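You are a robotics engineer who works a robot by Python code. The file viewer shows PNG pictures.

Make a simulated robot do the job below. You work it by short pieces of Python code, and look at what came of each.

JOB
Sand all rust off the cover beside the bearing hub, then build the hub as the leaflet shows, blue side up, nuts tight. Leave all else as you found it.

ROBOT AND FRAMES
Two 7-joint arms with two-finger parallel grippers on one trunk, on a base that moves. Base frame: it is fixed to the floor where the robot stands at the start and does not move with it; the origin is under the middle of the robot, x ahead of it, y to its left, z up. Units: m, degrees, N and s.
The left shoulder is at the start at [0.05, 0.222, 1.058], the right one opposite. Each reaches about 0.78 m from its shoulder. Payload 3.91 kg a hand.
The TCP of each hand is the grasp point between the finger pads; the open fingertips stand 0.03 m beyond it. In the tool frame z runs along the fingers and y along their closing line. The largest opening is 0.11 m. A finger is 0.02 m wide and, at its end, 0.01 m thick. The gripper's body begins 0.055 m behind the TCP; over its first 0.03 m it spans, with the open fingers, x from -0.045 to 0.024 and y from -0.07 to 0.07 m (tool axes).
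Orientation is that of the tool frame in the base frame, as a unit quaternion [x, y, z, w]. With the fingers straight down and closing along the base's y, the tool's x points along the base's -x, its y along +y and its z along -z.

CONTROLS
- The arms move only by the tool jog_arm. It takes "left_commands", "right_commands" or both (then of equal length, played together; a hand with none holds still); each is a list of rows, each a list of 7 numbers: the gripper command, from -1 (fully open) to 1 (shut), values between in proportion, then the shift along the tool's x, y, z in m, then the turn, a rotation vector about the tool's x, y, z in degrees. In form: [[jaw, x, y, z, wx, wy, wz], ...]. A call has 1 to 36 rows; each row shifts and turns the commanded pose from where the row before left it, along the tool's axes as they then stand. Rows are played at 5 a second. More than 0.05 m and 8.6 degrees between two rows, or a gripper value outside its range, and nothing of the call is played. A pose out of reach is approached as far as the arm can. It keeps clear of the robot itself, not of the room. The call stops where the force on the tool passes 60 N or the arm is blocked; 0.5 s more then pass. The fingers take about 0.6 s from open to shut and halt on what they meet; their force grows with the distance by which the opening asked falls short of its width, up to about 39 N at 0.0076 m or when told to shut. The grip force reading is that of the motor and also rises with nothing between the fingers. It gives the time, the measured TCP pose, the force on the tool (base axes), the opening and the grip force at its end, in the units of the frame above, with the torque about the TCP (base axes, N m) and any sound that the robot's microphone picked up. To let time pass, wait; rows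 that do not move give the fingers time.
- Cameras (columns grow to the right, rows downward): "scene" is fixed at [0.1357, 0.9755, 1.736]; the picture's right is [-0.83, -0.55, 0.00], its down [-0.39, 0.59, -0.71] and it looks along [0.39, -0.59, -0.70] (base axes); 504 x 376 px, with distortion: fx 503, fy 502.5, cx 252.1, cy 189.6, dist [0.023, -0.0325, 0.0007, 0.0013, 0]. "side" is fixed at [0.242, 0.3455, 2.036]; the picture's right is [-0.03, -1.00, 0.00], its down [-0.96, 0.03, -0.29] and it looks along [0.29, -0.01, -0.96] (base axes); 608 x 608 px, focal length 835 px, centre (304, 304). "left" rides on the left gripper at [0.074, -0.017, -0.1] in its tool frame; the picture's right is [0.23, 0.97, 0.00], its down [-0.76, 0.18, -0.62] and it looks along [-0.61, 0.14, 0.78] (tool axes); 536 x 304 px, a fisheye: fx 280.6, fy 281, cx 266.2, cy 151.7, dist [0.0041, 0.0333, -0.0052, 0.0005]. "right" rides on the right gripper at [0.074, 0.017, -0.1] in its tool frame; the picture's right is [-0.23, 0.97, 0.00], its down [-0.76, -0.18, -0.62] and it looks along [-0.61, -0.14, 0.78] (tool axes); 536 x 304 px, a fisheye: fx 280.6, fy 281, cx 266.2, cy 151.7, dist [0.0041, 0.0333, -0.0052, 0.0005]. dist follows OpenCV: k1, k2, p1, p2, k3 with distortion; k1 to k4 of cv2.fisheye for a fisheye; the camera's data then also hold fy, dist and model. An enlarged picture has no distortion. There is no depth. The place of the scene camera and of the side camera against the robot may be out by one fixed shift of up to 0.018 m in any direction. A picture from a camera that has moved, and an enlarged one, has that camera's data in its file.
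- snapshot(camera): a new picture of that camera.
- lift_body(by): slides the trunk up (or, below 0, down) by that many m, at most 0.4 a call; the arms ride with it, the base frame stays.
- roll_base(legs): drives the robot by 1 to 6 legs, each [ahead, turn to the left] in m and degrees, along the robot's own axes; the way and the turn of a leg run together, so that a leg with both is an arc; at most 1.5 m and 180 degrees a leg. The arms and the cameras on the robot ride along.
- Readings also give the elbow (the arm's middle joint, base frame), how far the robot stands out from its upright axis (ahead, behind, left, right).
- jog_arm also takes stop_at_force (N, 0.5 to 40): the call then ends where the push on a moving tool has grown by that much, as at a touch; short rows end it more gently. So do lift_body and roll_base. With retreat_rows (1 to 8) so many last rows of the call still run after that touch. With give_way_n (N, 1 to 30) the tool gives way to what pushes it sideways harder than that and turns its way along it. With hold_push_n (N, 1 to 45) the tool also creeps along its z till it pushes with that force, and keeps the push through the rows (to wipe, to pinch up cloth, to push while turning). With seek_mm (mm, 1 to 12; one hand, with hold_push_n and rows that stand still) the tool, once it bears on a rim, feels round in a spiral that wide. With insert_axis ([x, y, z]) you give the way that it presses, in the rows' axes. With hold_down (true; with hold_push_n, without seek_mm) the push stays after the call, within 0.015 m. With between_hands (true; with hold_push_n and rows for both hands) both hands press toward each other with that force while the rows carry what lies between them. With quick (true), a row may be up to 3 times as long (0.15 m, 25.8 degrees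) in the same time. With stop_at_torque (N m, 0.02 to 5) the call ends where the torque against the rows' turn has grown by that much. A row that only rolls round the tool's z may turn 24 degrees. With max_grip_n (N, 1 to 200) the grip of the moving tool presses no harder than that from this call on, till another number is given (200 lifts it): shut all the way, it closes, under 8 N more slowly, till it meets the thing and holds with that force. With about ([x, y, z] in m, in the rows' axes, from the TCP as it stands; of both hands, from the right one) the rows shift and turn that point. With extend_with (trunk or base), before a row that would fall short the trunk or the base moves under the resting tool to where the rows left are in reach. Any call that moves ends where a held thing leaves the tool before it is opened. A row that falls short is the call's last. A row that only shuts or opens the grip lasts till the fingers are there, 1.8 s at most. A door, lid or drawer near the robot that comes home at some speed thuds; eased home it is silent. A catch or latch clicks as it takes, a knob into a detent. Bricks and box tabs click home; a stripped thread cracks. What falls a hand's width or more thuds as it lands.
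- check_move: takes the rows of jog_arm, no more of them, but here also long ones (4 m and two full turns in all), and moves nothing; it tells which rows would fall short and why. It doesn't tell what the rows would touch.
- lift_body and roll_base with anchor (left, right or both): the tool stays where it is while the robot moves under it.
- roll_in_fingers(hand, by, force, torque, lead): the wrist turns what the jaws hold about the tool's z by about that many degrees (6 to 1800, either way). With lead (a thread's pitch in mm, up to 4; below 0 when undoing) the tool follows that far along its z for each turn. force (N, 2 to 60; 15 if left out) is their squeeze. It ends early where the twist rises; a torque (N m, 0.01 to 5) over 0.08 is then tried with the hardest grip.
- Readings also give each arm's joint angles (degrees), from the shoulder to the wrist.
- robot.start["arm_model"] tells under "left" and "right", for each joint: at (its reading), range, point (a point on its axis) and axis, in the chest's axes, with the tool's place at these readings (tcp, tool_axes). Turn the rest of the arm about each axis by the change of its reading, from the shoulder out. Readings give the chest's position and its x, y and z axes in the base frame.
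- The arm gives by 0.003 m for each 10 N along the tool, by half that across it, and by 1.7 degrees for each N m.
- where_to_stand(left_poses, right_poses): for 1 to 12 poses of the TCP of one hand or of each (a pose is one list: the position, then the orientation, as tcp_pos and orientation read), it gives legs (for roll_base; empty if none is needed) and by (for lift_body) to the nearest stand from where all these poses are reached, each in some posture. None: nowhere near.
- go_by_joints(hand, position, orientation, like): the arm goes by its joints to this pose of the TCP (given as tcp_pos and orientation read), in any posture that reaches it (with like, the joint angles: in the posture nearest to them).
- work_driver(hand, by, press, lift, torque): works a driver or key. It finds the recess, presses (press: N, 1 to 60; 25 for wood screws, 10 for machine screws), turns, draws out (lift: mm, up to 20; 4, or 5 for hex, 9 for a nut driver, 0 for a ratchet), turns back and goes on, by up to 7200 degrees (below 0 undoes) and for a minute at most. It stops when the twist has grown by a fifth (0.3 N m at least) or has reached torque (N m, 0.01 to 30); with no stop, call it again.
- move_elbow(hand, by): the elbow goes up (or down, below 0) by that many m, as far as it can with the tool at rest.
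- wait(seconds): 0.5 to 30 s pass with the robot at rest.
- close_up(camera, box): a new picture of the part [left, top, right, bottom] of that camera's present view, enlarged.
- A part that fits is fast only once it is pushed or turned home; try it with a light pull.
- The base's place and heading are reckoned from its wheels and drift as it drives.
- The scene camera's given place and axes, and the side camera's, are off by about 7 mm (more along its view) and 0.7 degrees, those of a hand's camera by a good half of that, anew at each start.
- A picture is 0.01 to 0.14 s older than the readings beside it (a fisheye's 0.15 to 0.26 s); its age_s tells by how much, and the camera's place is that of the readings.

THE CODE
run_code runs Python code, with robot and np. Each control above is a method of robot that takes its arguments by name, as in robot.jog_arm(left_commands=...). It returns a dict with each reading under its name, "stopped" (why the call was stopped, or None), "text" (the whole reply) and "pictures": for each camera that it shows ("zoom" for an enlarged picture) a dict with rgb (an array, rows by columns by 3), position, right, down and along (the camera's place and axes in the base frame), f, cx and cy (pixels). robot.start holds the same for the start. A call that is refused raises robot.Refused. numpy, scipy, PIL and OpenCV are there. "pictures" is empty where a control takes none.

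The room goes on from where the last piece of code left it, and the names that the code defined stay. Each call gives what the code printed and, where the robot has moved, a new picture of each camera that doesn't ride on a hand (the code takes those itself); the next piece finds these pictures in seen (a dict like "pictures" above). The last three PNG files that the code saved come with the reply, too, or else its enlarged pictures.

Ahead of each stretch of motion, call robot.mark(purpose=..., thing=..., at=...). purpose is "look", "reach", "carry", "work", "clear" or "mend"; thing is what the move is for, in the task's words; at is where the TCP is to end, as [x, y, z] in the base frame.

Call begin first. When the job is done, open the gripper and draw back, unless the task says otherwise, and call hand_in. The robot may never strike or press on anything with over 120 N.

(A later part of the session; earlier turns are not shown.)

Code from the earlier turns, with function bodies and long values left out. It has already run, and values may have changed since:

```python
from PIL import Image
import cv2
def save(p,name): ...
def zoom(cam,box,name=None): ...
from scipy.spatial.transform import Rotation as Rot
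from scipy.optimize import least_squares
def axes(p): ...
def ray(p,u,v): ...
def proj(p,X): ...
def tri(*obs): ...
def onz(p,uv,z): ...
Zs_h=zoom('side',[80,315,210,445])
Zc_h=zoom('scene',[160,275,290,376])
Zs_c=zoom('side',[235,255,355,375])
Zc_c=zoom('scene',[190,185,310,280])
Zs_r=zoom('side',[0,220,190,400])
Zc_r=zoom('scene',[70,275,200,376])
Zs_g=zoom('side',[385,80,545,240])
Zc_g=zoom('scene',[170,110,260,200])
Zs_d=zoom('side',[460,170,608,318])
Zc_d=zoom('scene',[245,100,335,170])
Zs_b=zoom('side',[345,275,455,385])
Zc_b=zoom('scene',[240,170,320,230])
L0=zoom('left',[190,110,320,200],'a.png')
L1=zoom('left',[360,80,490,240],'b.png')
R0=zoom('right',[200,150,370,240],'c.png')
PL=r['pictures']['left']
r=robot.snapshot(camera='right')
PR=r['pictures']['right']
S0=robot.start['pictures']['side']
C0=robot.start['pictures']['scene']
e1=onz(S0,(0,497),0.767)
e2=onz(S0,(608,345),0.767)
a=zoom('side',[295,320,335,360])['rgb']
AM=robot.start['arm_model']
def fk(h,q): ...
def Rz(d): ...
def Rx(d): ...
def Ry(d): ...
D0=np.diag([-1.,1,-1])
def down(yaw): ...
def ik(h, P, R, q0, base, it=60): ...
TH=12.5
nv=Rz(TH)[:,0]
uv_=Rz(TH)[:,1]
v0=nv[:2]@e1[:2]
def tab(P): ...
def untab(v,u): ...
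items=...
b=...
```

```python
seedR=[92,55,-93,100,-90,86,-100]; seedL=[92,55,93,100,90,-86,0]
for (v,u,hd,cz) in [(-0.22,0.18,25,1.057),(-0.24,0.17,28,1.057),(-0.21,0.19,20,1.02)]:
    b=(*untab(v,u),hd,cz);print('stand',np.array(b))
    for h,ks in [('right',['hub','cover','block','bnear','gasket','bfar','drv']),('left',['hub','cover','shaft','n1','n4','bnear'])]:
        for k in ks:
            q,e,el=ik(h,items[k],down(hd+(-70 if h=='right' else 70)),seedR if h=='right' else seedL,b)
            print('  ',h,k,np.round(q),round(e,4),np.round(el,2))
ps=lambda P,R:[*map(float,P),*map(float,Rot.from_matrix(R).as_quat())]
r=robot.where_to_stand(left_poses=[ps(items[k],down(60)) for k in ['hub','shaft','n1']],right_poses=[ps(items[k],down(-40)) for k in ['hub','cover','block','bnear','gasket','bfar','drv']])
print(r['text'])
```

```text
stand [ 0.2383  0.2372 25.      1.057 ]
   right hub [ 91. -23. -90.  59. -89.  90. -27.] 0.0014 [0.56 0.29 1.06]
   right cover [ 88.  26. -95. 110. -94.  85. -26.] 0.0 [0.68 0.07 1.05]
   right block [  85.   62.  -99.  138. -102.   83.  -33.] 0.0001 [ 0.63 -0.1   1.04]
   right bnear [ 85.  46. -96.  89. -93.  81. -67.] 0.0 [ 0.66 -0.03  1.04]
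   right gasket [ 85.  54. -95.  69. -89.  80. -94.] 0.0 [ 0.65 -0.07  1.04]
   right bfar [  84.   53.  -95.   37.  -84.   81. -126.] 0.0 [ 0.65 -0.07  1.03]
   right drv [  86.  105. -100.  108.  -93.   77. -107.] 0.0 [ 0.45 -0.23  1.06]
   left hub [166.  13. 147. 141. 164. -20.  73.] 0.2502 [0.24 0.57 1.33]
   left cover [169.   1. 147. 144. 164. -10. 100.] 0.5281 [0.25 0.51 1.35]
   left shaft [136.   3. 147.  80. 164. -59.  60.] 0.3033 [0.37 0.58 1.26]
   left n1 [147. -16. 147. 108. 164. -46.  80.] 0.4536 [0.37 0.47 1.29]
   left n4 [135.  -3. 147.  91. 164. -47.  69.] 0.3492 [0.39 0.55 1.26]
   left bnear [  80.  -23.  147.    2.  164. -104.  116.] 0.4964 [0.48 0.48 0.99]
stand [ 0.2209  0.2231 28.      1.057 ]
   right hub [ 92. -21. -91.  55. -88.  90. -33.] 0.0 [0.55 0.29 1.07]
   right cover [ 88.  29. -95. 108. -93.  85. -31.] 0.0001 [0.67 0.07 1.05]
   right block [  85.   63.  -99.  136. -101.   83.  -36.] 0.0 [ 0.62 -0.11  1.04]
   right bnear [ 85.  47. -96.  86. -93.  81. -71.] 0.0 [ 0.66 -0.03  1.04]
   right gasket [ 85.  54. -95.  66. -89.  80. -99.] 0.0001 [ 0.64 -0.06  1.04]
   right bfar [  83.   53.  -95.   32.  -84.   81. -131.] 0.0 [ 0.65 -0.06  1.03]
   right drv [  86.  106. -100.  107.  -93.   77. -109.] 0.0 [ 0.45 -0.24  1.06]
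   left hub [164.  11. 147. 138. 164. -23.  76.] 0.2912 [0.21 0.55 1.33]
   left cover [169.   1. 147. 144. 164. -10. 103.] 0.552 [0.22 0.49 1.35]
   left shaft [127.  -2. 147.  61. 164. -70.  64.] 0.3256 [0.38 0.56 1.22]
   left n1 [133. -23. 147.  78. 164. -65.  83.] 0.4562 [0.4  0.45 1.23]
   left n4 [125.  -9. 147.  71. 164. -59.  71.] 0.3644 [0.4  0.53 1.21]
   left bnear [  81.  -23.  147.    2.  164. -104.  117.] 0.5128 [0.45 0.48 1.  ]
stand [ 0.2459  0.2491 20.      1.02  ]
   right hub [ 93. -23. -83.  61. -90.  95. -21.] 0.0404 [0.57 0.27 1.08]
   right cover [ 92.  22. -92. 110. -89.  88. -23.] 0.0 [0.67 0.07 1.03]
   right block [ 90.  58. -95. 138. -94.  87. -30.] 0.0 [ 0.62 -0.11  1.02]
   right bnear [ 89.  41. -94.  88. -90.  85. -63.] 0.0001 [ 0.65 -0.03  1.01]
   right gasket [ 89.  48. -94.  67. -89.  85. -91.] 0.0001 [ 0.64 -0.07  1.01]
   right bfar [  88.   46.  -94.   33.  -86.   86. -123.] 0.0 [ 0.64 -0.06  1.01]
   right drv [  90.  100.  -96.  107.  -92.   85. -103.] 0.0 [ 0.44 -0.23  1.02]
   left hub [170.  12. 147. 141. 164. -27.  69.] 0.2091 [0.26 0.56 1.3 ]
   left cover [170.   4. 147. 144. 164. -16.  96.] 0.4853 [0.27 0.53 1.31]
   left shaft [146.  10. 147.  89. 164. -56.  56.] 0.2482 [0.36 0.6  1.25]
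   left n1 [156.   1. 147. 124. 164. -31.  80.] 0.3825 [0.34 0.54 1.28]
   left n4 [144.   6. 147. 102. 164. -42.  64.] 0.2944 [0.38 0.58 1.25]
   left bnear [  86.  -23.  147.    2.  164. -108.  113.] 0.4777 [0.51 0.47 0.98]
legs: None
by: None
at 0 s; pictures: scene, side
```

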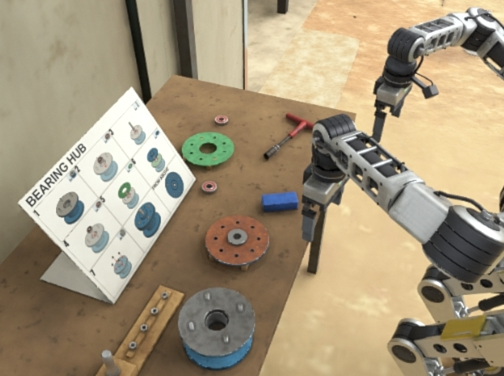

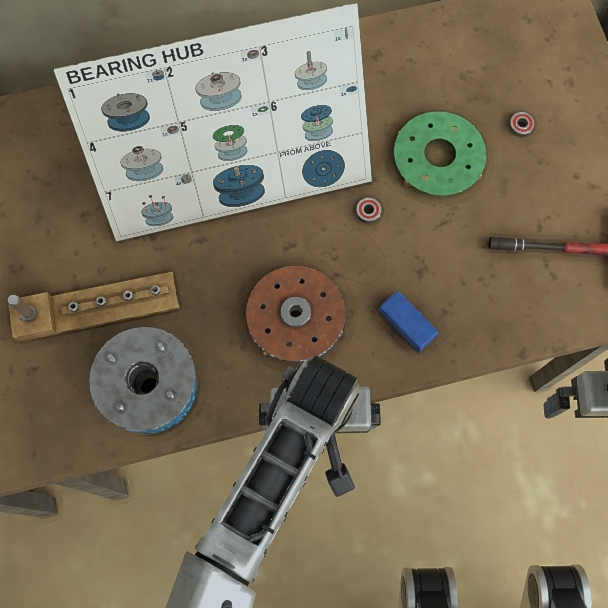

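```python
rng=np.random.default_rng(0)
def sols(h,P,R,b,n=40):
    rg=np.array(AM[h]['range']);out=[]
    for i in range(n):
        q,e,el=ik(h,P,R,rng.uniform(rg[:,0],rg[:,1]),b,40)
        if e<5e-4: out.append((np.minimum(q-rg[:,0],rg[:,1]-q).min(),q,el))
    return sorted(out,key=lambda x:-x[0])
b=(*untab(-0.22,0.17),30,1.057)
for k in ['hub','cover','shaft']:
    print(k)
    for m,q,el in sols('left',items[k],down(90),b)[:7]: print(round(m),np.round(q),np.round(el,2))
print('start')
for m,q,el in sols('left',[0.391,0.3266,1.0176],down(0),(0,0,0,1.057),80)[:20]: print(round(m),np.round(q),np.round(el,2))
```

```text
hub
9 [ 70.  45. -64. 116. -98. 106. -54.] [0.26 0.72 0.99]
6 [-55. 141.  48. 116. 109. -64. 123.] [0.26 0.7  1.19]
4 [-53. 143.  46. 116. 111. -62. 122.] [0.27 0.69 1.2 ]
2 [  62.   41.  -54.  116. -103.  113.  -55.] [0.26 0.71 0.96]
2 [-64. 136.  60. 116. 103. -72. 125.] [0.26 0.72 1.15]
2 [  61.   41.  -54.  116. -103.  113.  -55.] [0.26 0.71 0.96]
0 [ 136.   28. -147.  116.  121.  -51.  115.] [0.28 0.66 1.24]
cover
24 [ 91.   1. -98.  91. -89.  82. -31.] [0.44 0.58 1.06]
24 [ 82.   2. -89.  91. -98.  91. -31.] [0.43 0.58 1.02]
23 [  95.    1. -102.   91.   95.  -78.  149.] [0.44 0.58 1.08]
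23 [ 92.   1. -99.  91.  92. -81. 149.] [0.44 0.58 1.06]
13 [  72.    1.  -78.   91. -108.  102.  -34.] [0.43 0.57 0.97]
10 [  69.   -0.  -74.   91. -112.  105.  -35.] [0.42 0.57 0.95]
9 [ 123.  -14. -132.   91.  -45.   48.  -46.] [0.43 0.49 1.2 ]
shaft
30 [  99.   33. -106.   57.  -77.   85.  -98.] [0.32 0.7  1.09]
25 [ 94.  33. -94.  57. -86.  90. -97.] [0.32 0.7  1.07]
18 [ 109.   28. -129.   57.  121.  -76.   79.] [0.33 0.68 1.13]
7 [  74.   28.  -50.   57.   59. -108.   79.] [0.34 0.69 1.  ]
6 [ 109.  -17.  128.   57. -124.  -75.   31.] [0.45 0.52 1.14]
6 [  74.  -16.   49.   57.  124.  109. -149.] [0.45 0.53 0.99]
5 [  74.  -16.   48.   57.  -54. -110.   31.] [0.45 0.53 0.99]
start
24 [ -29.  121.   41.  105.  -62.   91. -146.] [0.14 0.47 1.19]
24 [ -25.  123.   36.  105.  -60.   88. -148.] [0.14 0.47 1.21]
24 [-25. 123.  36. 105. 120. -88.  32.] [0.14 0.47 1.21]
21 [ -22.  126.   31.  105.  -57.   85. -150.] [0.13 0.46 1.22]
21 [-33. 118.  48. 105. 116. -94.  35.] [0.15 0.48 1.18]
21 [-34. 118.  48. 105. 116. -94.  35.] [0.15 0.48 1.18]
17 [ -42.  116.   59.  105.  -68.   98. -143.] [0.15 0.48 1.16]
15 [ 147.   62. -132.  105.  116.  -94.   35.] [0.15 0.48 1.18]
12 [ -51.  114.   71.  105.  -71.  103. -141.] [0.16 0.49 1.14]
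11 [ 126.   66. -105.  105.  109. -104.   39.] [0.16 0.49 1.13]
11 [ -55.  113.   76.  105.  108. -104.   39.] [0.16 0.49 1.13]
9 [ 119.   67.  -97.  105.  107. -106.   40.] [0.17 0.49 1.12]
5 [-13. 142.  11. 105. 138. -72.  19.] [0.12 0.4  1.28]
5 [ 109.   67.  -84.  105.  104. -110.   41.] [0.18 0.49 1.1 ]
5 [ 109.   67.  -84.  105.  -76.  110. -139.] [0.18 0.49 1.1 ]
4 [154. -17. 143. 105.  31.  66. 136.] [0.19 0.15 1.31]
4 [152. -19. 140. 105.  35.  68. 133.] [0.2  0.14 1.3 ]
2 [ 104.   67.  -77.  105.  -77.  113. -138.] [0.18 0.49 1.09]
2 [ 150.  -21.  137.  105. -142.  -69.  -49.] [0.2  0.13 1.29]
1 [ 100.   66.  -73.  105.  -78.  114. -138.] [0.18 0.49 1.09]
at 0 s; pictures: none, as the robot has not moved
```

```python
p=zoom('left',[360,0,536,304],'a.png')
zoom('side',[0,400,200,608],'b.png')
seedL=[92,45,-95,100,-90,86,-50]
for (v,u,hd,cz) in [(-0.294,0.149,35,1.057),(-0.22,0.18,35,1.057)]:
    b=(*untab(v,u),hd,cz);print('stand',np.array(b))
    for h,ks in [('right',['hub','cover','block','bnear','gasket','bfar','drv']),('left',['hub','cover','shaft','n1','n4'])]:
        for k in ks:
            q,e,el=ik(h,items[k],down(hd+(-70 if h=='right' else 70)),seedR if h=='right' else seedL,b)
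            print('  ',h,k,np.round(q),round(e,4),np.round(el,2))
print([onz(PL,uv,0.767) for uv in [(470,255),(536,160),(536,85)]])
```

```text
stand [ 0.1727  0.1909 35.      1.057 ]
   right hub [ 92. -17. -91.  45. -87.  90. -48.] 0.0001 [0.51 0.28 1.07]
   right cover [ 88.  34. -95. 101. -92.  85. -43.] 0.0 [0.64 0.06 1.05]
   right block [ 86.  68. -98. 129. -99.  82. -48.] 0.0 [ 0.6  -0.11  1.04]
   right bnear [ 85.  49. -95.  76. -91.  81. -83.] 0.0 [ 0.63 -0.02  1.04]
   right gasket [  84.   54.  -95.   53.  -87.   80. -111.] 0.0001 [ 0.63 -0.04  1.04]
   right bfar [  82.   46.  -94.    8.  -81.   82. -149.] 0.0112 [ 0.63 -0.    1.02]
   right drv [  87.  107. -100.  101.  -92.   77. -116.] 0.0 [ 0.45 -0.24  1.06]
   left hub [ 93.  32. -93.  90. -87.  88. -52.] 0.0 [0.22 0.67 1.07]
   left cover [ 88. -10. -95.  64. -90.  85. -36.] 0.0 [0.36 0.51 1.04]
   left shaft [  92.    3.  -92.    8.  -88.   88. -105.] 0.0362 [0.33 0.57 1.07]
   left n1 [ 85.  -9. -94.  20. -88.  84. -81.] 0.0001 [0.36 0.52 1.03]
   left n4 [  85.   -3.  -93.    8.  -88.   83. -100.] 0.0194 [0.35 0.54 1.03]
stand [ 0.2383  0.2372 35.      1.057 ]
   right hub [ 92. -10. -91.  72. -87.  89. -28.] 0.0 [0.6  0.31 1.07]
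   right cover [ 88.  40. -95. 120. -95.  85. -30.] 0.0001 [0.7  0.08 1.05]
   right block [  82.   77.  -99.  144. -104.   82.  -41.] 0.0112 [ 0.64 -0.1   1.04]
   right bnear [ 85.  63. -97.  99. -94.  80. -73.] 0.0 [ 0.68 -0.04  1.04]
   right gasket [  85.   72.  -97.   80.  -90.   79. -102.] 0.0 [ 0.66 -0.08  1.05]
   right bfar [  84.   73.  -98.   52.  -83.   79. -132.] 0.0 [ 0.65 -0.09  1.04]
   right drv [  87.  122. -102.  110.  -93.   76. -122.] 0.0 [ 0.44 -0.21  1.06]
   left hub [ 94.  39. -93. 111. -87.  88. -38.] 0.0 [0.25 0.73 1.07]
   left cover [ 88.  -6. -95.  84. -92.  85. -19.] 0.0 [0.42 0.57 1.05]
   left shaft [ 93.  23. -93.  49. -86.  90. -84.] 0.0 [0.33 0.69 1.07]
   left n1 [ 87.  12. -95.  68. -90.  83. -54.] 0.0 [0.37 0.65 1.04]
   left n4 [ 87.  21. -95.  58. -89.  83. -73.] 0.0 [0.33 0.68 1.04]
[array([0.8517, 1.1103, 0.767 ]), array([0.4676, 0.9927, 0.767 ]), array([0.3248, 0.8151, 0.767 ])]
at 0 s; pictures: a.png, b.png
```

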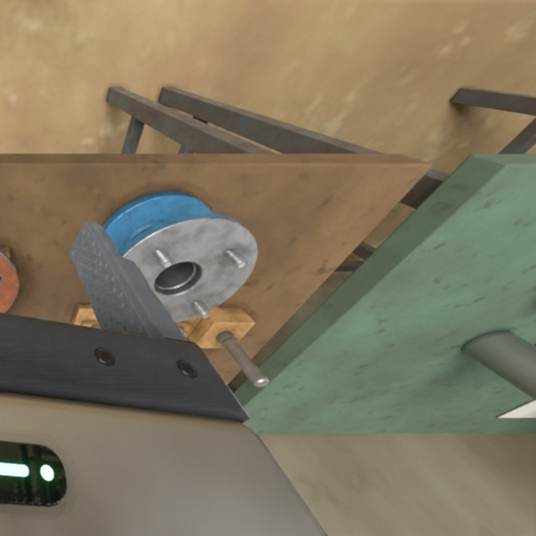

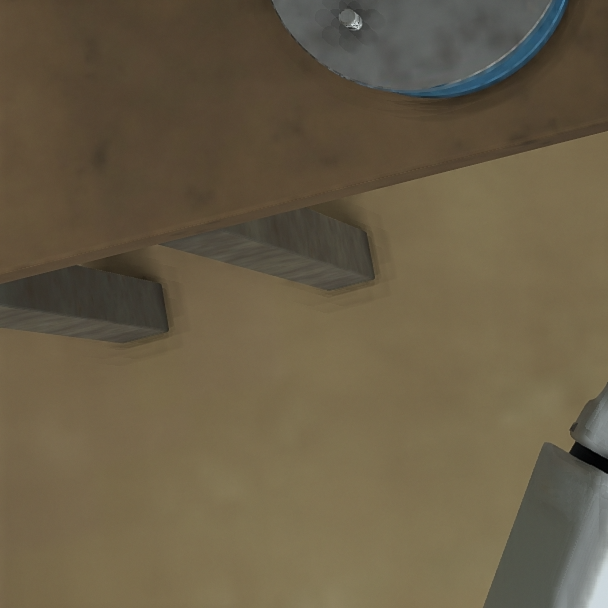

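```python
ST=dict(robot.start)
def upd(r):
    for k,v in r.items():
        if k not in ('pictures','text'): ST[k]=v
    return r
def brief(r,h=None):
    print('t',r.get('time'),'stopped',r.get('stopped'))
    for hh in ([h] if h else ['left','right']):
        if hh+'_tcp_pos' in r:
            print(hh,np.array(r[hh+'_tcp_pos']),np.array(r[hh+'_orientation']),'F',r[hh+'_contact_force'],'T',r[hh+'_ft_torque'],'w',r[hh+'_gripper_width'],r[hh+'_grasp_force'],'q',r[hh+'_joint angles'])
robot.mark(purpose='reach',thing='sanding block',at=[0.585,0.178,0.81])
r=upd(robot.roll_base(legs=[[0,60.6],[0.26,-25.6]]))
print(r['text'])
```

```text
time: 4.8
left_tcp_pos: [0.2939, 0.6816, 1.0177]
left_orientation: [-0.306, 0.952, 0.0, 0.001]
left_contact_force: [0.0, 0.1, -0.2]
left_ft_torque: [0.02, -0.03, 0.01]
left_gripper_width: 0.1101
left_grasp_force: 0.1
left_joint angles: [-21.8, 125.8, 30.7, 105.6, 122.8, -85.2, 30.5]
left_elbow: [0.0078, 0.6403, 1.2212]
right_tcp_pos: [0.5093, 0.4038, 1.0235]
right_orientation: [-0.304, 0.953, 0.0, 0.0]
right_contact_force: [0.2, -0.2, 1.2]
right_ft_torque: [-0.03, 0.01, -0.01]
right_gripper_width: 0.1099
right_grasp_force: 0.1
right_joint angles: [110.1, 18.4, -85.5, 93.0, -70.2, 99.4, -102.9]
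right_elbow: [0.6006, 0.1335, 1.1578]
trunk travel left (down, up): [-0.3, 0.182]
robot x, y, heading: [0.1654, 0.1863, 35.5]
stands out: [0.448, 0.293, 0.532, 0.355]
chest position: [0.1665, 0.1879, 1.0586]
chest axes: [[0.8133, 0.5819, -0.0003], [-0.5819, 0.8133, 0.0001], [0.0003, 0.0001, 1.0]]
at 5 s; pictures: scene, side
```

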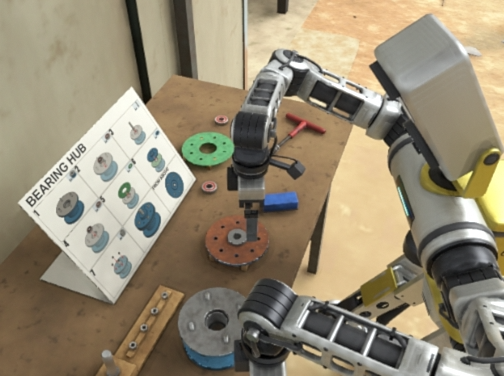

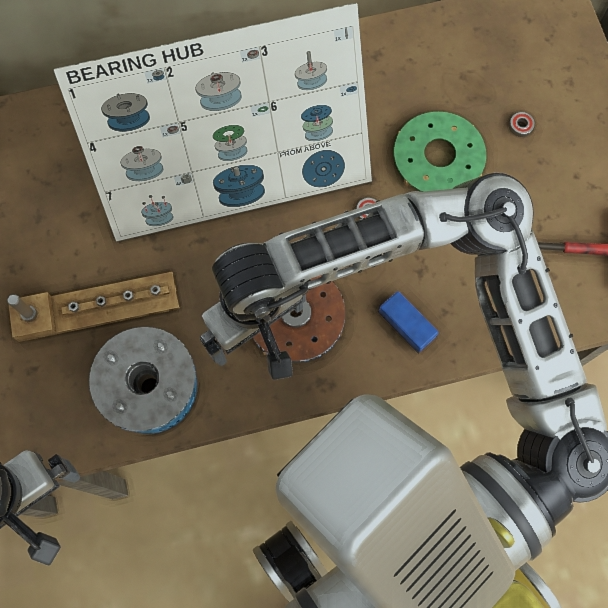

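```python
def pose(h,s=None):
    s=s or ST
    return np.array(s[h+'_tcp_pos'],float),Rot.from_quat(s[h+'_orientation']).as_matrix()
def snap(h):
    r=robot.snapshot(camera=h); return r['pictures'][h]
PL1=snap('left');PR1=snap('right')
for h,p,s in [('left',PL,robot.start),('left',PL1,ST),('right',PR,robot.start),('right',PR1,ST)]:
    P,R=pose(h,s);print(h,R.T@(p['position']-P),(R.T@axes(p)).T.ravel())
save(PR1,'a.png');save(PL1,'b.png')
print(r.keys())
```

```text
left [ 0.076  -0.0168 -0.0995] [ 0.2274  0.9738 -0.0015 -0.7612  0.1768 -0.6239 -0.6073  0.143   0.7815]
left [ 0.0746 -0.0162 -0.0994] [ 0.2278  0.9737 -0.001  -0.7631  0.1779 -0.6214 -0.6049  0.1423  0.7835]
right [ 0.0727  0.0165 -0.1009] [-0.2275  0.9738 -0.0016 -0.7617 -0.179  -0.6228 -0.6067 -0.1405  0.7824]
right [ 0.0753  0.0167 -0.1001] [-0.2263  0.9741 -0.0013 -0.7613 -0.1777 -0.6236 -0.6076 -0.1401  0.7818]
dict_keys(['stopped', 'text', 'time', 'left_tcp_pos', 'left_orientation', 'left_contact_force', 'left_ft_torque', 'left_gripper_width', 'left_grasp_force', 'left_joint angles', 'left_elbow', 'right_tcp_pos', 'right_orientation', 'right_contact_force', 'right_ft_torque', 'right_gripper_width', 'right_grasp_force', 'right_joint angles', 'right_elbow', 'trunk travel left (down, up)', 'robot x, y, heading', 'stands out', 'chest position', 'chest axes', 'pictures'])
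at 5 s; pictures: a.png, b.png
```

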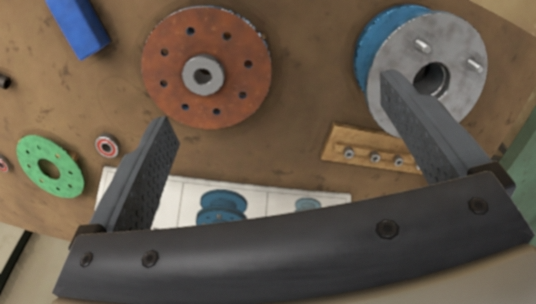

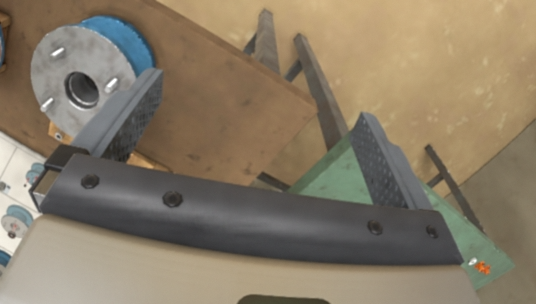

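```python
R1c=zoom('right',[135,0,280,145]); R1h=zoom('right',[345,0,495,150]); R1n=zoom('right',[315,100,435,220]); R1g=zoom('right',[0,110,130,240]); R1b=zoom('right',[20,0,140,120])
L1h=zoom('left',[20,5,170,155])
def mont(ps,name,cols=2):
    ims=[np.asarray(p['rgb'] if isinstance(p,dict) else p,np.uint8) for p in ps]
    H=max(i.shape[0] for i in ims);W=max(i.shape[1] for i in ims)
    rows=(len(ims)+cols-1)//cols;o=np.zeros((H*rows,W*cols,3),np.uint8)
    for k,i in enumerate(ims): o[(k//cols)*H:(k//cols)*H+i.shape[0],(k%cols)*W:(k%cols)*W+i.shape[1]]=i
    Image.fromarray(o).save(name)
mont([R1c,R1h],'a.png');mont([R1n,R1g],'b.png');mont([R1b,L1h],'c.png')
```

```text
at 5 s; pictures: a.png, b.png, c.png
```

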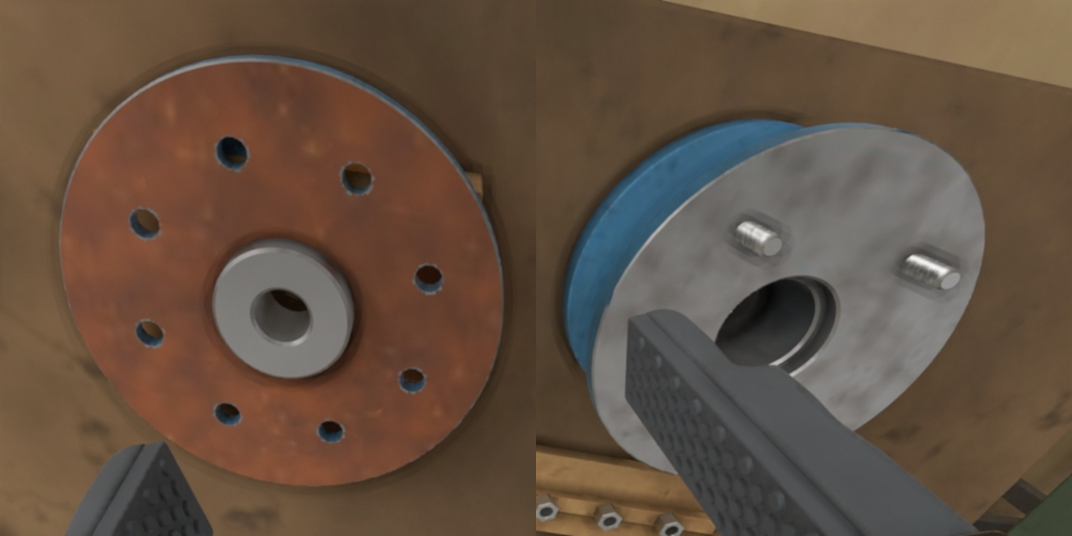

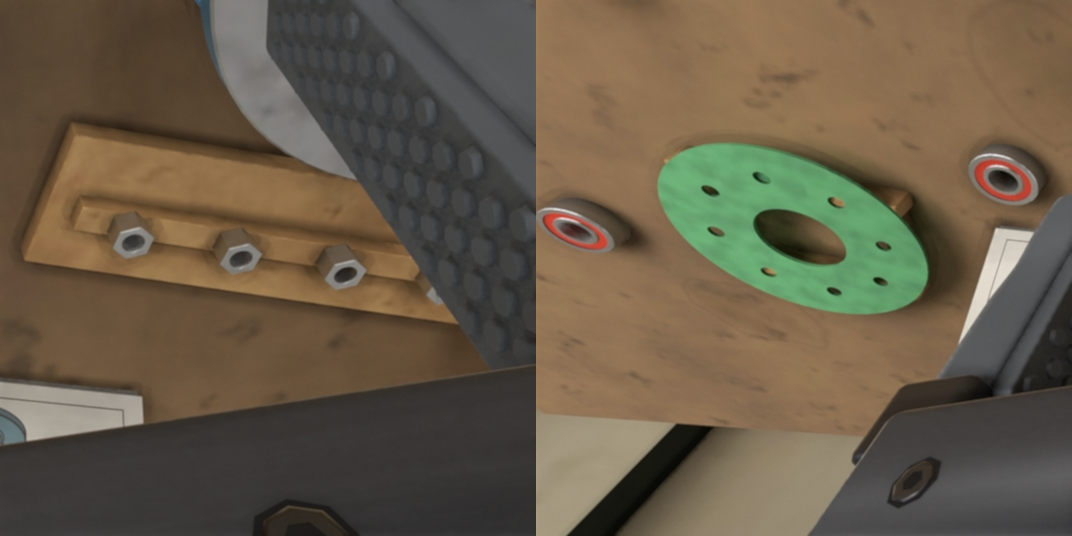

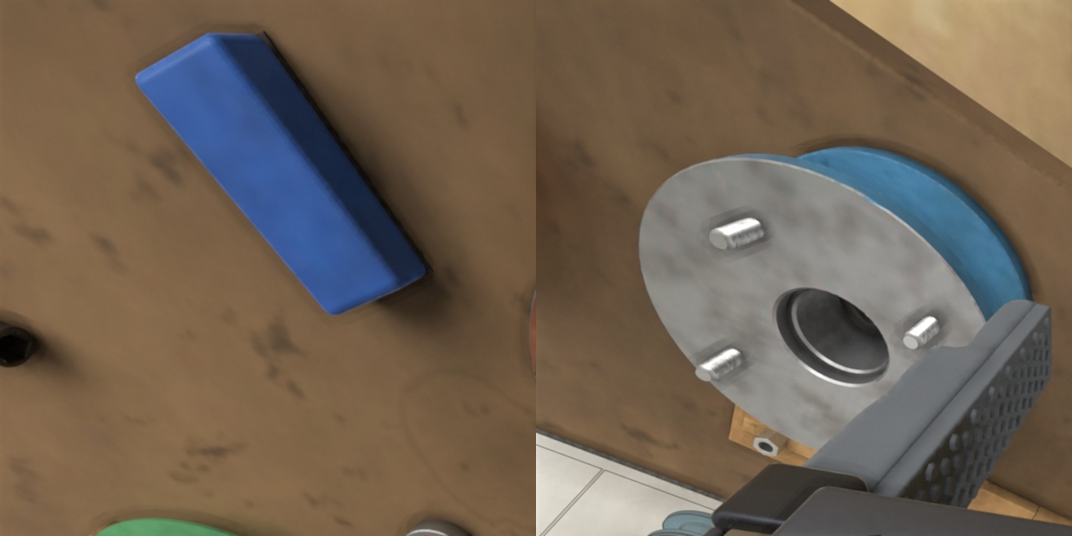

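```python
VIEWS={}  # name -> dict(cam, stand)
OBS=[]    # (view, pic, point, uv, sigma_px)
def addobs(view,cam,stand,pic,d,sig=1.5):
    VIEWS[view]=dict(cam=cam,stand=stand)
    for k,uv in d.items(): OBS.append((view,pic,k,np.array(uv,float),sig))
H=lambda pre,l:{pre+str(i):uv for i,uv in enumerate(l) if uv}
addobs('side','side',None,Zs_c,{**H('h',[(339,133),(447,201),(474,323),(403,427),(274,453),(166,383),(142,260),(213,158)]),'boss':(308,283)})
addobs('side','side',None,Zs_h,dict(A=(139,194),B=(374,140),C=(419,369),D=(181,425),bore=(290,295)))
addobs('side','side',None,Zs_r,dict(n1=(497,238),n2=(410,256),n3=(322,274),n4=(234,291),shaft=(42,272)))
addobs('side','side',None,Zs_g,{**H('g',[(262,183),(323,247),(316,329),(247,381),(155,370),(96,304),(104,222),(173,173)]),'bfar':(523,162)})
addobs('side','side',None,Zs_d,dict(dtip=(122,300),dred=(431,317)),3)
addobs('side','side',None,Zs_b,dict(k1=(182,203),k2=(405,433)),2)
addobs('side','side',None,S0,dict(bnear=(369.3,208.5)),0.8)
addobs('scene','scene',None,Zc_c,{**H('h',[(144,166),(203,148),(261,167),(286,213),(260,259),(198,279),(137,259),(116,211)]),'boss':(201,202)})
addobs('scene','scene',None,Zc_h,dict(A=(126,184),B=(185,72),C=(308,114),D=(254,230),bore=(220,167)))
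addobs('scene','scene',None,Zc_r,dict(n1=(362,74),n2=(325,133),n3=(285,195),n4=(243,260),shaft=(145,295)))
addobs('scene','scene',None,Zc_g,{**H('g',[(195,118),(250,115),(290,138),(291,175),(250,203),(193,204),(153,179),(154,143)]),'bfar':(279,37),'bnear':(228,317)})
addobs('scene','scene',None,Zc_d,dict(dtip=(124,303),dred=(250,194)),3)
addobs('scene','scene',None,Zc_b,dict(k1=(147,267),k2=(364,247)),2)
addobs('L0','left','S',L0,{**H('h',[None,(128,368),(121,287),(201,225),(319,229),(395,295),(385,376)]),'boss':(257,350)})
addobs('L0','left','S',L1,dict(C=(216,231),D=(392,233),A=(307,352),shaft=(439,513)))
addobs('R0','right','S',R0,dict(dred=(247,289),dtip=(462,266)),3)
addobs('R1','right','A',R1c,{**H('h',[(228,414),(150,333),(145,223),(232,153),(357,179),(428,278),(412,380),(331,431)]),'boss':(282,315)})
addobs('R1','right','A',R1h,dict(C=(236,245),D=(412,280)))
addobs('R1','right','A',R1n,dict(n1=(132,243),n2=(240,259),n3=(345,275)))
addobs('R1','right','A',R1g,{**H('g',[(232,272),(180,231),(174,190),(225,177),(300,202),(347,246),(344,281),(298,291)]),'bfar':(40,229),'bnear':(468,181)})
addobs('R1','right','A',R1b,dict(k1=(432,272),k2=(265,31),dtip=(12,346)),3)
addobs('L1','left','A',L1h,dict(D=(182,240),A=(167,374),C=(374,341),bore=(297,337)))
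CUR='A'
CAL={c:np.zeros(6) for c in ['side','scene','left','right']}; STO={}; VN={}; PT={}
def corr(p,cam,cal=None,sto=None,vn=None):
    c=CAL[cam] if cal is None else cal
    R=axes(p);o=np.array(p['position'],float)
    o=o+R@c[:3];R=R@Rot.from_rotvec(c[3:]).as_matrix()
    if vn is not None: o=o+vn[:3];R=Rot.from_rotvec(vn[3:]).as_matrix()@R
    if sto is not None:
        B=Rz(np.degrees(sto[2]));c0=np.array([0.2,0.2,0]);o=B@(o-c0)+c0+np.array([sto[0],sto[1],0]);R=B@R
    q=dict(p);q['position']=o;q['right'],q['down'],q['along']=R.T;return q
EXTRA=[]
def BA(verbose=True):
    names=sorted({o[2] for o in OBS});stands=sorted({v['stand'] for v in VIEWS.values() if v['stand'] not in (None,CUR)})
    hv=[k for k,v in VIEWS.items() if v['stand']];cams=list(CAL)
    for n in names:
        if n not in PT: PT[n]=tri(*[(corr(o[1],VIEWS[o[0]]['cam']),o[3]) for o in OBS if o[2]==n])[0]
    x0=np.r_[np.concatenate([CAL[c] for c in cams]),np.concatenate([STO.get(s,np.zeros(3)) for s in stands]),np.concatenate([VN.get(v,np.zeros(6)) for v in hv]),np.concatenate([PT[n] for n in names])]
    groups={}
    for o in OBS: groups.setdefault((o[0],id(o[1])),[]).append(o)
    def un(x):
        i=0;cal={};sto={};vn={};pt={}
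        for c in cams:cal[c]=x[i:i+6];i+=6
        for s in stands:sto[s]=x[i:i+3];i+=3
        for v in hv:vn[v]=x[i:i+6];i+=6
        for n in names:pt[n]=x[i:i+3];i+=3
        return cal,sto,vn,pt
    def res(x,detail=False):
        cal,sto,vn,pt=un(x);out=[];det=[]
        for (v,_),g in groups.items():
            V=VIEWS[v];q=corr(g[0][1],V['cam'],cal[V['cam']],sto.get(V['stand']),vn.get(v))
            e=proj(q,[pt[o[2]] for o in g])-np.array([o[3] for o in g])
            out.append((e/np.array([o[4] for o in g])[:,None]).ravel())
            if detail: det+=[(v,o[2],np.round(ee,1)) for o,ee in zip(g,e) if np.linalg.norm(ee)>2*o[4]]
        if detail: return det
        for c in cams:
            s=(0.012,0.010) if c in('side','scene') else (0.003,0.005)
            out+= [cal[c][:3]/s[0],cal[c][3:]/s[1]]
        for s in stands: out.append(sto[s]/[0.01,0.01,0.015])
        for v in hv: out+=[vn[v][:3]/VIEWS[v].get('sp',0.0008),vn[v][3:]/0.0015]
        lev=lambda l,s:(np.array([pt[k][2] for k in l])-np.mean([pt[k][2] for k in l]))/s
        out+=[lev(['h%d'%i for i in range(8)],0.0002),lev(['g%d'%i for i in range(8)],0.0003),lev('ABCD',0.0002),lev(['n1','n2','n3','n4'],0.0002),lev(['bfar','bnear'],0.0003),lev(['k1','k2'],0.0005)]
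        for f in EXTRA: out.append(np.atleast_1d(f(pt,cal,sto)))
        return np.concatenate(out)
    s=least_squares(res,x0,x_scale=0.001,loss='soft_l1',f_scale=2.0,max_nfev=15)
    cal,sto,vn,pt=un(s.x);CAL.update(cal);STO.update(sto);VN.update(vn);PT.update(pt)
    cov=np.linalg.inv(s.jac.T@s.jac);sd=un(np.sqrt(np.diag(cov)))
    if verbose:
        print('cost',s.cost,'n',len(s.fun),res(s.x,True))
        for c in cams: print(c,np.round(cal[c][:3]*1000,1),np.round(np.degrees(cal[c][3:]),2),'sd',np.round(sd[0][c][:3]*1000,1),np.round(np.degrees(sd[0][c][3:]),2))
        print(sto);print({v:np.round(np.r_[vn[v][:3]*1000,np.degrees(vn[v][3:])],2) for v in hv})
        for n in names:
            if not(n[0] in 'hg' and n[1].isdigit()) or n[1]=='3': print(n,pt[n],np.round(sd[3][n]*1000,1))
BA()
hc=np.mean([PT['h%d'%i] for i in range(8)],0);gc=np.mean([PT['g%d'%i] for i in range(8)],0)
print(hc,[round(np.linalg.norm(PT['h%d'%i]-hc),4) for i in range(8)]);print(gc,[round(np.linalg.norm(PT['g%d'%i]-gc),4) for i in range(8)])
```

```text
cost 1279.6724960354727 n 299 [('side', 'h0', array([ 1.2, -6. ])), ('side', 'C', array([-5.7, -0.9])), ('side', 'D', array([ 2.9, -1.3])), ('side', 'n4', array([-1.8,  3.5])), ('side', 'dtip', array([-12.8,   4.9])), ('side', 'dred', array([-6.4, -0.4])), ('side', 'k2', array([4.3, 0.2])), ('scene', 'h0', array([-3.6,  2. ])), ('scene', 'A', array([ 1.5, -5.3])), ('scene', 'B', array([ 1.4, -4. ])), ('scene', 'C', array([ 1.4, -3. ])), ('scene', 'D', array([ 4.1, -6.6])), ('scene', 'bore', array([-1.9,  8.3])), ('scene', 'n4', array([ 3.7, -1.3])), ('scene', 'dtip', array([ 3.1, -6.2])), ('scene', 'dred', array([ 2.5, -6. ])), ('R0', 'dtip', array([ 7.3, -0.2])), ('R1', 'C', array([3.1, 1.5])), ('R1', 'k2', array([6.3, 3.6])), ('L1', 'D',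 array([171.7,  99.6])), ('L1', 'A', array([152.4,  74.3])), ('L1', 'C', array([-205.9,  -98.4]))]
side [ 1.3  4.  -7.9] [-0.13 -0.11 -0.43] sd [6.5 6.8 8.4] [0.29 0.29 0.24]
scene [ 2.2 -0.4 -1.9] [ 0.28 -0.11  0.09] sd [5.8 5.3 7.4] [0.21 0.25 0.26]
left [0.9 1.8 6.8] [ 0.17 -0.04  0.13] sd [2.7 2.6 4.9] [0.25 0.24 0.24]
right [-7.6 -1.5 15.7] [0.05 0.11 0.26] sd [4.  2.6 6.8] [0.21 0.2  0.22]
{'S': array([ 0.0004, -0.0012, -0.0033])}
{'L0': array([ 0.16, -1.03, -1.28, -0.02,  0.11, -0.11]), 'R0': array([-0.08,  0.91,  0.01,  0.04,  0.  ,  0.05]), 'R1': array([ 6.78, -1.64, -5.79,  0.02,  0.01, -0.11]), 'L1': array([-0.27,  2.52,  0.76,  0.03, -0.01,  0.05])}
A [0.5134 0.6157 0.8774] [5.3 3.7 5.8]
B [0.5286 0.5456 0.8777] [5.4 3.6 5.8]
C [0.4582 0.5311 0.8775] [4.9 3.6 5.8]
D [0.4425 0.5995 0.8777] [4.9 3.7 5.8]
bfar [ 0.9223 -0.0355  0.7917] [9.1 7.4 6.9]
bnear [0.7714 0.2282 0.7917] [7.5 5.  6.9]
bore [0.4876 0.5751 0.8475] [5.4 3.6 6.8]
boss [0.5939 0.3498 0.8182] [5.9 4.  6.4]
dred [ 0.6978 -0.0775  0.7968] [7.4 7.8 7.6]
dtip [0.7025 0.0458 0.8032] [7.2 6.8 7. ]
g3 [0.816  0.0951 0.799 ] [7.9 6.  6.7]
h3 [0.551  0.3218 0.8088] [5.6 4.1 6.4]
k1 [0.6021 0.2199 0.7779] [6.1 4.8 6.9]
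k2 [0.5334 0.1594 0.7774] [5.7 5.3 6.9]
n1 [0.6336 0.5663 0.8126] [6.1 3.8 6.4]
n2 [0.6261 0.6087 0.8115] [6.1 3.8 6.4]
n3 [0.6182 0.6508 0.8111] [6.  4.  6.4]
n4 [0.607  0.6914 0.8161] [6.1 4.1 6.5]
shaft [0.5972 0.7558 0.8904] [5.9 4.4 5.9]
[0.5944 0.3499 0.8087] [np.float64(0.0538), np.float64(0.0516), np.float64(0.0518), np.float64(0.0517), np.float64(0.0518), np.float64(0.052), np.float64(0.0515), np.float64(0.0513)]
[0.8661 0.1079 0.799 ] [np.float64(0.0512), np.float64(0.0516), np.float64(0.0516), np.float64(0.0517), np.float64(0.0516), np.float64(0.0514), np.float64(0.0515), np.float64(0.0516)]
at 5 s; pictures: none, as the robot has not moved
```

```python
OBS[:]=[o for o in OBS if o[0]!='L1']
addobs('L1','left','A',L1h,dict(C=(182,240),B=(167,374),D=(374,341),bore=(297,337)))
PT.clear();VN.clear();STO.clear()
for c in CAL: CAL[c]=np.zeros(6)
_ls=least_squares
def least_squares(f,x0,**k):
    s=_ls(f,x0,x_scale=0.001,max_nfev=12,method='trf')
    return _ls(f,s.x,x_scale=0.001,loss='soft_l1',f_scale=2.0,max_nfev=12)
BA()
hc=np.mean([PT['h%d'%i] for i in range(8)],0);gc=np.mean([PT['g%d'%i] for i in range(8)],0)
print(hc,np.array([np.linalg.norm(PT['h%d'%i]-hc) for i in range(8)]));print(gc,np.array([np.linalg.norm(PT['g%d'%i]-gc) for i in range(8)]))
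```

```text
cost 14.61503499742893 n 299 []
side [-6.7  9.6  0.6] [-0.45 -0.01 -0.57] sd [5.5 6.3 7.3] [0.29 0.25 0.22]
scene [ 9.3 -4.6 -1.3] [ 0.25  0.12 -0.31] sd [4.7 4.3 6.8] [0.19 0.23 0.23]
left [ 0.4  2.7 -4.2] [-0.18 -0.    0.04] sd [2.4 2.5 3. ] [0.23 0.2  0.21]
right [-0.8 -2.   5.3] [-0.03 -0.04  0.16] sd [2.5 2.4 3.1] [0.2  0.18 0.2 ]
{'S': array([-0.0034,  0.0032,  0.0037])}
{'L0': array([ 0.03,  0.09,  0.19,  0.01, -0.01,  0.01]), 'R0': array([-0.06, -0.07, -0.06, -0.  ,  0.01, -0.01]), 'R1': array([ 0.09,  0.06, -0.24,  0.01, -0.01, -0.01]), 'L1': array([-0.01, -0.08,  0.11, -0.  , -0.01, -0.01])}
A [0.4969 0.6157 0.8946] [3.2 2.7 3.8]
B [0.5125 0.5463 0.8947] [3.2 2.5 3.8]
C [0.4431 0.5311 0.8947] [2.9 2.5 3.8]
D [0.4278 0.6001 0.8947] [2.9 2.6 3.8]
bfar [ 0.8922 -0.0168  0.8179] [6.1 5.5 4.7]
bnear [0.7458 0.2383 0.818 ] [4.8 3.6 4.7]
bore [0.4699 0.5732 0.8749] [3.1 2.6 4. ]
boss [0.5734 0.3557 0.8441] [3.6 2.8 4.2]
dred [ 0.6773 -0.0626  0.8173] [4.9 5.7 5.3]
dtip [0.6853 0.0536 0.8183] [4.6 4.7 4.6]
g3 [0.7894 0.1092 0.8245] [5.2 4.4 4.5]
h3 [0.532  0.3286 0.8352] [3.4 2.8 4.2]
k1 [0.5807 0.2305 0.8077] [3.8 3.4 4.6]
k2 [0.5144 0.1725 0.8077] [3.5 3.7 4.6]
n1 [0.614  0.5665 0.8325] [3.8 2.7 4.2]
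n2 [0.6057 0.6071 0.8325] [3.8 2.8 4.2]
n3 [0.5977 0.6479 0.8325] [3.8 3.  4.2]
n4 [0.5902 0.6886 0.8325] [3.8 3.1 4.2]
shaft [0.577  0.7514 0.9102] [3.7 3.4 3.8]
[0.5736 0.3558 0.8352] [0.0498 0.0498 0.0499 0.0498 0.0498 0.0497 0.0497 0.0498]
[0.8379 0.1218 0.8245] [0.0495 0.0501 0.05   0.0501 0.0499 0.0498 0.0499 0.0499]
at 5 s; pictures: none, as the robot has not moved
```

```python
from scipy.ndimage import map_coordinates,gaussian_filter
def cs(p): return corr(p,'side')
def cc(p): return corr(p,'scene')
def circ(c,r,n=120,R=None,a0=0,a1=360):
    a=np.radians(np.linspace(a0,a1,n,endpoint=False));v=np.c_[np.cos(a),np.sin(a),0*a]*r
    return np.array(c)+(v if R is None else v@R.T)
def draw(p,curves,scale=1,cols=None):
    im=np.ascontiguousarray(np.asarray(p['rgb'],np.uint8)).copy()
    if scale!=1: im=cv2.resize(im,None,fx=scale,fy=scale,interpolation=cv2.INTER_CUBIC)
    cl=cols or [(255,255,0),(0,255,255),(255,0,255),(0,255,0),(255,0,0),(255,255,255)]
    for k,c in enumerate(curves):
        for u,v in (proj(p,c)+0.5)*scale-0.5:
            if abs(u)<1e4 and abs(v)<1e4: cv2.circle(im,(int(u*16),int(v*16)),12,cl[k%len(cl)],-1,cv2.LINE_AA,4)
    return im
def rad(p,c,uv): return np.linalg.norm(onz(p,uv,c[2])[:2]-np.array(c)[:2])
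s=cs(Zs_c)
print('cover R',[rad(s,hc,u) for u in [(56,295),(559,295),(308,54)]],'spigot',[rad(s,PT['boss'],u) for u in [(229,285),(386,285)]],'hole',[rad(s,PT['boss'],u) for u in [(274,284),(343,284),(279,284),(338,284)]],'bolt hole',rad(s,PT['h2'],(490,323)))
s=cs(Zs_h);hb=np.mean([PT[k] for k in 'ABCD'],0);hb[2]=PT['bore'][2];print(hb)
print('hub R',[rad(s,hb,u) for u in [(44,305),(538,295)]],'cbore',[rad(s,hb,u) for u in [(209,297),(371,295)]],'stud',rad(s,PT['A'],(150,194)))
s=cs(Zs_g)
print('gasket',[rad(s,gc,u) for u in [(35,272),(385,280),(149,276),(271,276)]],'bearing',[rad(s,PT['bfar'],u) for u in [(477,161),(569,163),(506,162),(540,162)]])
s=cs(Zs_r);print('shaft',rad(s,PT['shaft'],(25,272)),rad(s,PT['shaft'],(59,272)),'nut',[rad(s,PT['n2'],u) for u in [(395,257),(425,256),(408,241)]])
r1=corr(R1b,'right');sb=cs(Zs_b);cb=cc(Zc_b)
for a,b,c in [((290,90),(136,157),(331,316)),((517,318),(347,136),(135,77)),((415,402),(365,198),(211,34)),((195,176),(146,221),(391,292))]:
    print('blk top',tri((sb,a),(cb,b),(r1,c)))
print('paper',PT['k1'],PT['k2'],np.linalg.norm(PT['k1']-PT['k2']),np.degrees(np.arctan2(*(PT['k1']-PT['k2'])[[1,0]])))
ZT=0.807
e1=onz(cs(S0),(0,497),ZT); e2=onz(cs(S0),(608,345),ZT); print(e1,e2,np.degrees(np.arctan2(*(e2-e1)[[0,1]]*[1,-1])))
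print('leaflet top',tri((cs(S0),(54,68)),(cc(C0),(19,206))),tri((cs(S0),(357,4)),(cc(C0),(133,87))))
print('leaflet bottom',tri((cs(S0),(116,241)),(cc(C0),(114,303))),tri((cs(S0),(372,181)),(cc(C0),(196,178))))
```

```text
cover R [np.float64(0.0739219474067895), np.float64(0.07401096364009026), np.float64(0.07372990796569513)] spigot [np.float64(0.022999358290705162), np.float64(0.022865936465465603)] hole [np.float64(0.00985449785926405), np.float64(0.01030213909464543), np.float64(0.008394078427182022), np.float64(0.008841592413941486)] bolt hole 0.004656881526085444
[0.4701 0.5733 0.8749]
hub R [np.float64(0.07390804968807327), np.float64(0.0745648780355586)] cbore [np.float64(0.024403669963584316), np.float64(0.02431119333248451)] stud 0.0032420084609548886
gasket [np.float64(0.07318893706787918), np.float64(0.07358455281193414), np.float64(0.025392093803633158), np.float64(0.02581527639890598)] bearing [np.float64(0.019707443241788695), np.float64(0.019521645441765642), np.float64(0.007349217524574901), np.float64(0.007175043667176445)]
shaft 0.007468058012312723 0.007413358385665313 nut [np.float64(0.007000639078542023), np.float64(0.007058714562108987), np.float64(0.007552974744801095)]
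blk top (array([0.6049, 0.2023, 0.8339]), [0.3, 0.4, 0.5])
blk top (array([0.5399, 0.1446, 0.8336]), [0.2, 0.2, 0.2])
blk top (array([0.5157, 0.1735, 0.8364]), [0.6, 0.6, 0.2])
blk top (array([0.582 , 0.229 , 0.8348]), [1.6, 1.9, 2.8])
paper [0.5807 0.2305 0.8077] [0.5144 0.1725 0.8077] 0.08812286008753817 41.161700334124646
[0.3141 0.7829 0.807 ] [ 0.5228 -0.1148  0.807 ] 13.08884671660761
leaflet top (array([0.8493, 0.6691, 1.0584]), [2.8, 2.8]) (array([0.9369, 0.266 , 1.0681]), [1.0, 1.0])
leaflet bottom (array([0.6998, 0.6336, 0.8137]), [0.0, 0.0]) (array([0.7945, 0.2316, 0.8158]), [0.3, 0.3])
at 5 s; pictures: none, as the robot has not moved
```

```python
from scipy.spatial.transform import Slerp
CMD={h:pose(h) for h in ['left','right']}; JAW={'left':-1.0,'right':-1.0}
jw=lambda w: float(np.clip(1-2*w/0.11,-1,1))
def rows_from(P,R,poses,jaws):
    rows=[]
    for (p,r),j in zip(poses,jaws):
        rows.append([float(j),*map(float,R.T@(p-P)),*map(float,np.degrees(Rot.from_matrix(R.T@r).as_rotvec()))]);P,R=p,r
    return rows
def plan(P0,R0,wps,v=0.04,w=7.5,rnd=0.03,ease=True,n=None):
    # wps: list of (P,R); corners are rounded, ends eased
    Ps=[np.array(P0,float)]+[np.array(a,float) for a,b in wps];Rs=[R0]+[b for a,b in wps]
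    d=[max(np.linalg.norm(Ps[i+1]-Ps[i])/v,np.degrees(Rot.from_matrix(Rs[i].T@Rs[i+1]).magnitude())/w,1e-3) for i in range(len(wps))]
    s=np.r_[0,np.cumsum(d)];sl=Slerp(s,Rot.from_matrix(Rs));Ps=np.array(Ps);T=s[-1]
    def at(t):
        hw=min(rnd/v,t,T-t) if len(wps)>1 else 0
        tt=np.clip(t+np.linspace(-hw,hw,9),0,T)
        return np.array([np.interp(tt,s,Ps[:,k]).mean() for k in range(3)]),(sl(tt).mean().as_matrix() if hw>0 else sl([t])[0].as_matrix())
    N=n or int(np.ceil(T+(1.6 if ease and T>1.2 else 0)-1e-6))
    N=max(N,1);vv=np.ones(N)
    if ease and N>=3:
        vv[0]=0.5;vv[-1]=0.35
        if N>=5: vv[1]=0.85;vv[-2]=0.7
    ts=np.cumsum(vv)/vv.sum()*T;ts[-1]=T
    return [at(min(t,T)) for t in ts]
LOG=[]
def play(poses,jaws=None,sync=None,quiet=False,**kw):
    # poses: {hand:[(P,R)...]}, jaws: {hand: list or scalar}
    jaws=jaws or {};N=max(len(v) for v in poses.values());full={};jj={}
    for h,v in poses.items():
        full[h]=list(v)+[v[-1]]*(N-len(v));j=jaws.get(h,JAW[h])
        jj[h]=list(j)+[j[-1]]*(N-len(j)) if hasattr(j,'__len__') else [j]*N
    nch=int(np.ceil(N/36));sz=int(np.ceil(N/nch))
    for i in range(0,N,sz):
        args={h+'_commands':rows_from(*CMD[h],full[h][i:i+sz],jj[h][i:i+sz]) for h in full}
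        r=upd(robot.jog_arm(**args,**kw));LOG.append(r['text'])
        for h in full:
            CMD[h]=full[h][i:i+sz][-1];JAW[h]=jj[h][i:i+sz][-1]
            Pm,Rm=pose(h);e=Pm-CMD[h][0];er=np.degrees(Rot.from_matrix(Rm@CMD[h][1].T).as_rotvec())
            if not quiet: print(h,'at',Pm,'err mm',np.round(e*1000,1),'deg',np.round(er,2),'F',r[h+'_contact_force'],'T',r[h+'_ft_torque'],'w',r[h+'_gripper_width'],r[h+'_grasp_force'],'q',r[h+'_joint angles'])
            if r['stopped'] or sync or np.linalg.norm(e)>0.008: CMD[h]=(Pm,Rm)
        ex={k:v for k,v in r.items() if k not in robot.start}
        if ex: print(ex)
        if r['stopped']: print('STOPPED',r['stopped']);break
    return r
def ramp(a,b,N,k0=0,k1=None):
    k1=N if k1 is None else k1
    return [a+(b-a)*float(np.clip((i+1-k0)/max(k1-k0,1),0,1)) for i in range(N)]
def go(h,wps,width=None,v=0.04,w=7.5,rnd=0.03,k0=0,k1=None,**kw):
    ps_=plan(*CMD[h],wps,v,w,rnd)
    j=JAW[h] if width is None else ramp(JAW[h],jw(width),len(ps_),k0,k1)
    return play({h:ps_},{h:j},**kw)
def chk(h,wps,start=None):
    ps_=plan(*CMD[h],wps,0.08,15,0.03,False)
    r=robot.check_move(**{h+'_commands':rows_from(*CMD[h],ps_,[JAW[h]]*len(ps_))});print(r['text'])
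def zat(cam,P,r,base=None):
    p=base or (snap(cam) if cam in('left','right') else robot.start['pictures'][cam])
    q=corr(p,cam);uv=proj(q,P)[0];d=np.linalg.norm(np.array(P)-q['position']);s=r/d*p['f']
    Hh,W=p['rgb'].shape[:2];s=min(s,Hh/2)
    u=np.clip(uv[0],s,W-s);v=np.clip(uv[1],s,Hh-s)
    return zoom(cam,[round(u-s),round(v-s),round(u+s),round(v+s)])
BLK=np.array([0.5604,0.1868,ZT]);BY=41.3
robot.mark(purpose='reach',thing='sanding block',at=[0.560,0.187,0.85])
r=go('right',[([0.560,0.187,0.94],down(BY))],width=0.075)
print(r['text'])
p=snap('right');R2=zat('right',BLK+[0,0,0.015],0.075,p);mont([p,R2],'a.png')
```

```text
right at [0.5592 0.1884 0.9387] err mm [-0.8  1.4 -1.3] deg [0.   0.   0.07] F [-0.1, 0.7, -0.3] T [0.01, -0.02, 0.0] w 0.0749 0.1 q [101.8, 65.6, -86.3, 131.2, -76.7, 97.4, -119.0]
{"right joints allow a turn about the tool's z of": [290.0, -50.0]}
time: 6.9
left_tcp_pos: [0.2943, 0.6819, 1.0178]
left_orientation: [-0.306, 0.952, 0.0, 0.001]
left_contact_force: [0.8, -0.3, 0.0]
left_ft_torque: [-0.03, 0.03, 0.02]
left_gripper_width: 0.1101
left_grasp_force: 0.1
left_joint angles: [-21.7, 125.9, 30.8, 105.4, 123.0, -85.4, 30.4]
left_elbow: [0.0083, 0.6372, 1.2214]
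right_tcp_pos: [0.5592, 0.1884, 0.9387]
right_orientation: [-0.353, 0.935, 0.0, 0.0]
right_contact_force: [-0.1, 0.7, -0.3]
right_ft_torque: [0.01, -0.02, 0.0]
right_gripper_width: 0.0749
right_grasp_force: 0.1
right_joint angles: [101.8, 65.6, -86.3, 131.2, -76.7, 97.4, -119.0]
right_elbow: [0.5973, -0.0939, 1.0863]
right joints allow a turn about the tool's z of: [290.0, -50.0]
trunk travel left (down, up): [-0.3, 0.182]
robot x, y, heading: [0.1659, 0.1867, 35.5]
stands out: [0.437, 0.293, 0.532, 0.544]
chest position: [0.1666, 0.1893, 1.0551]
chest axes: [[0.8134, 0.5816, 0.0], [-0.5816, 0.8134, 0.0], [0.0, 0.0, 1.0]]
at 7 s; pictures: scene, side, a.png
```

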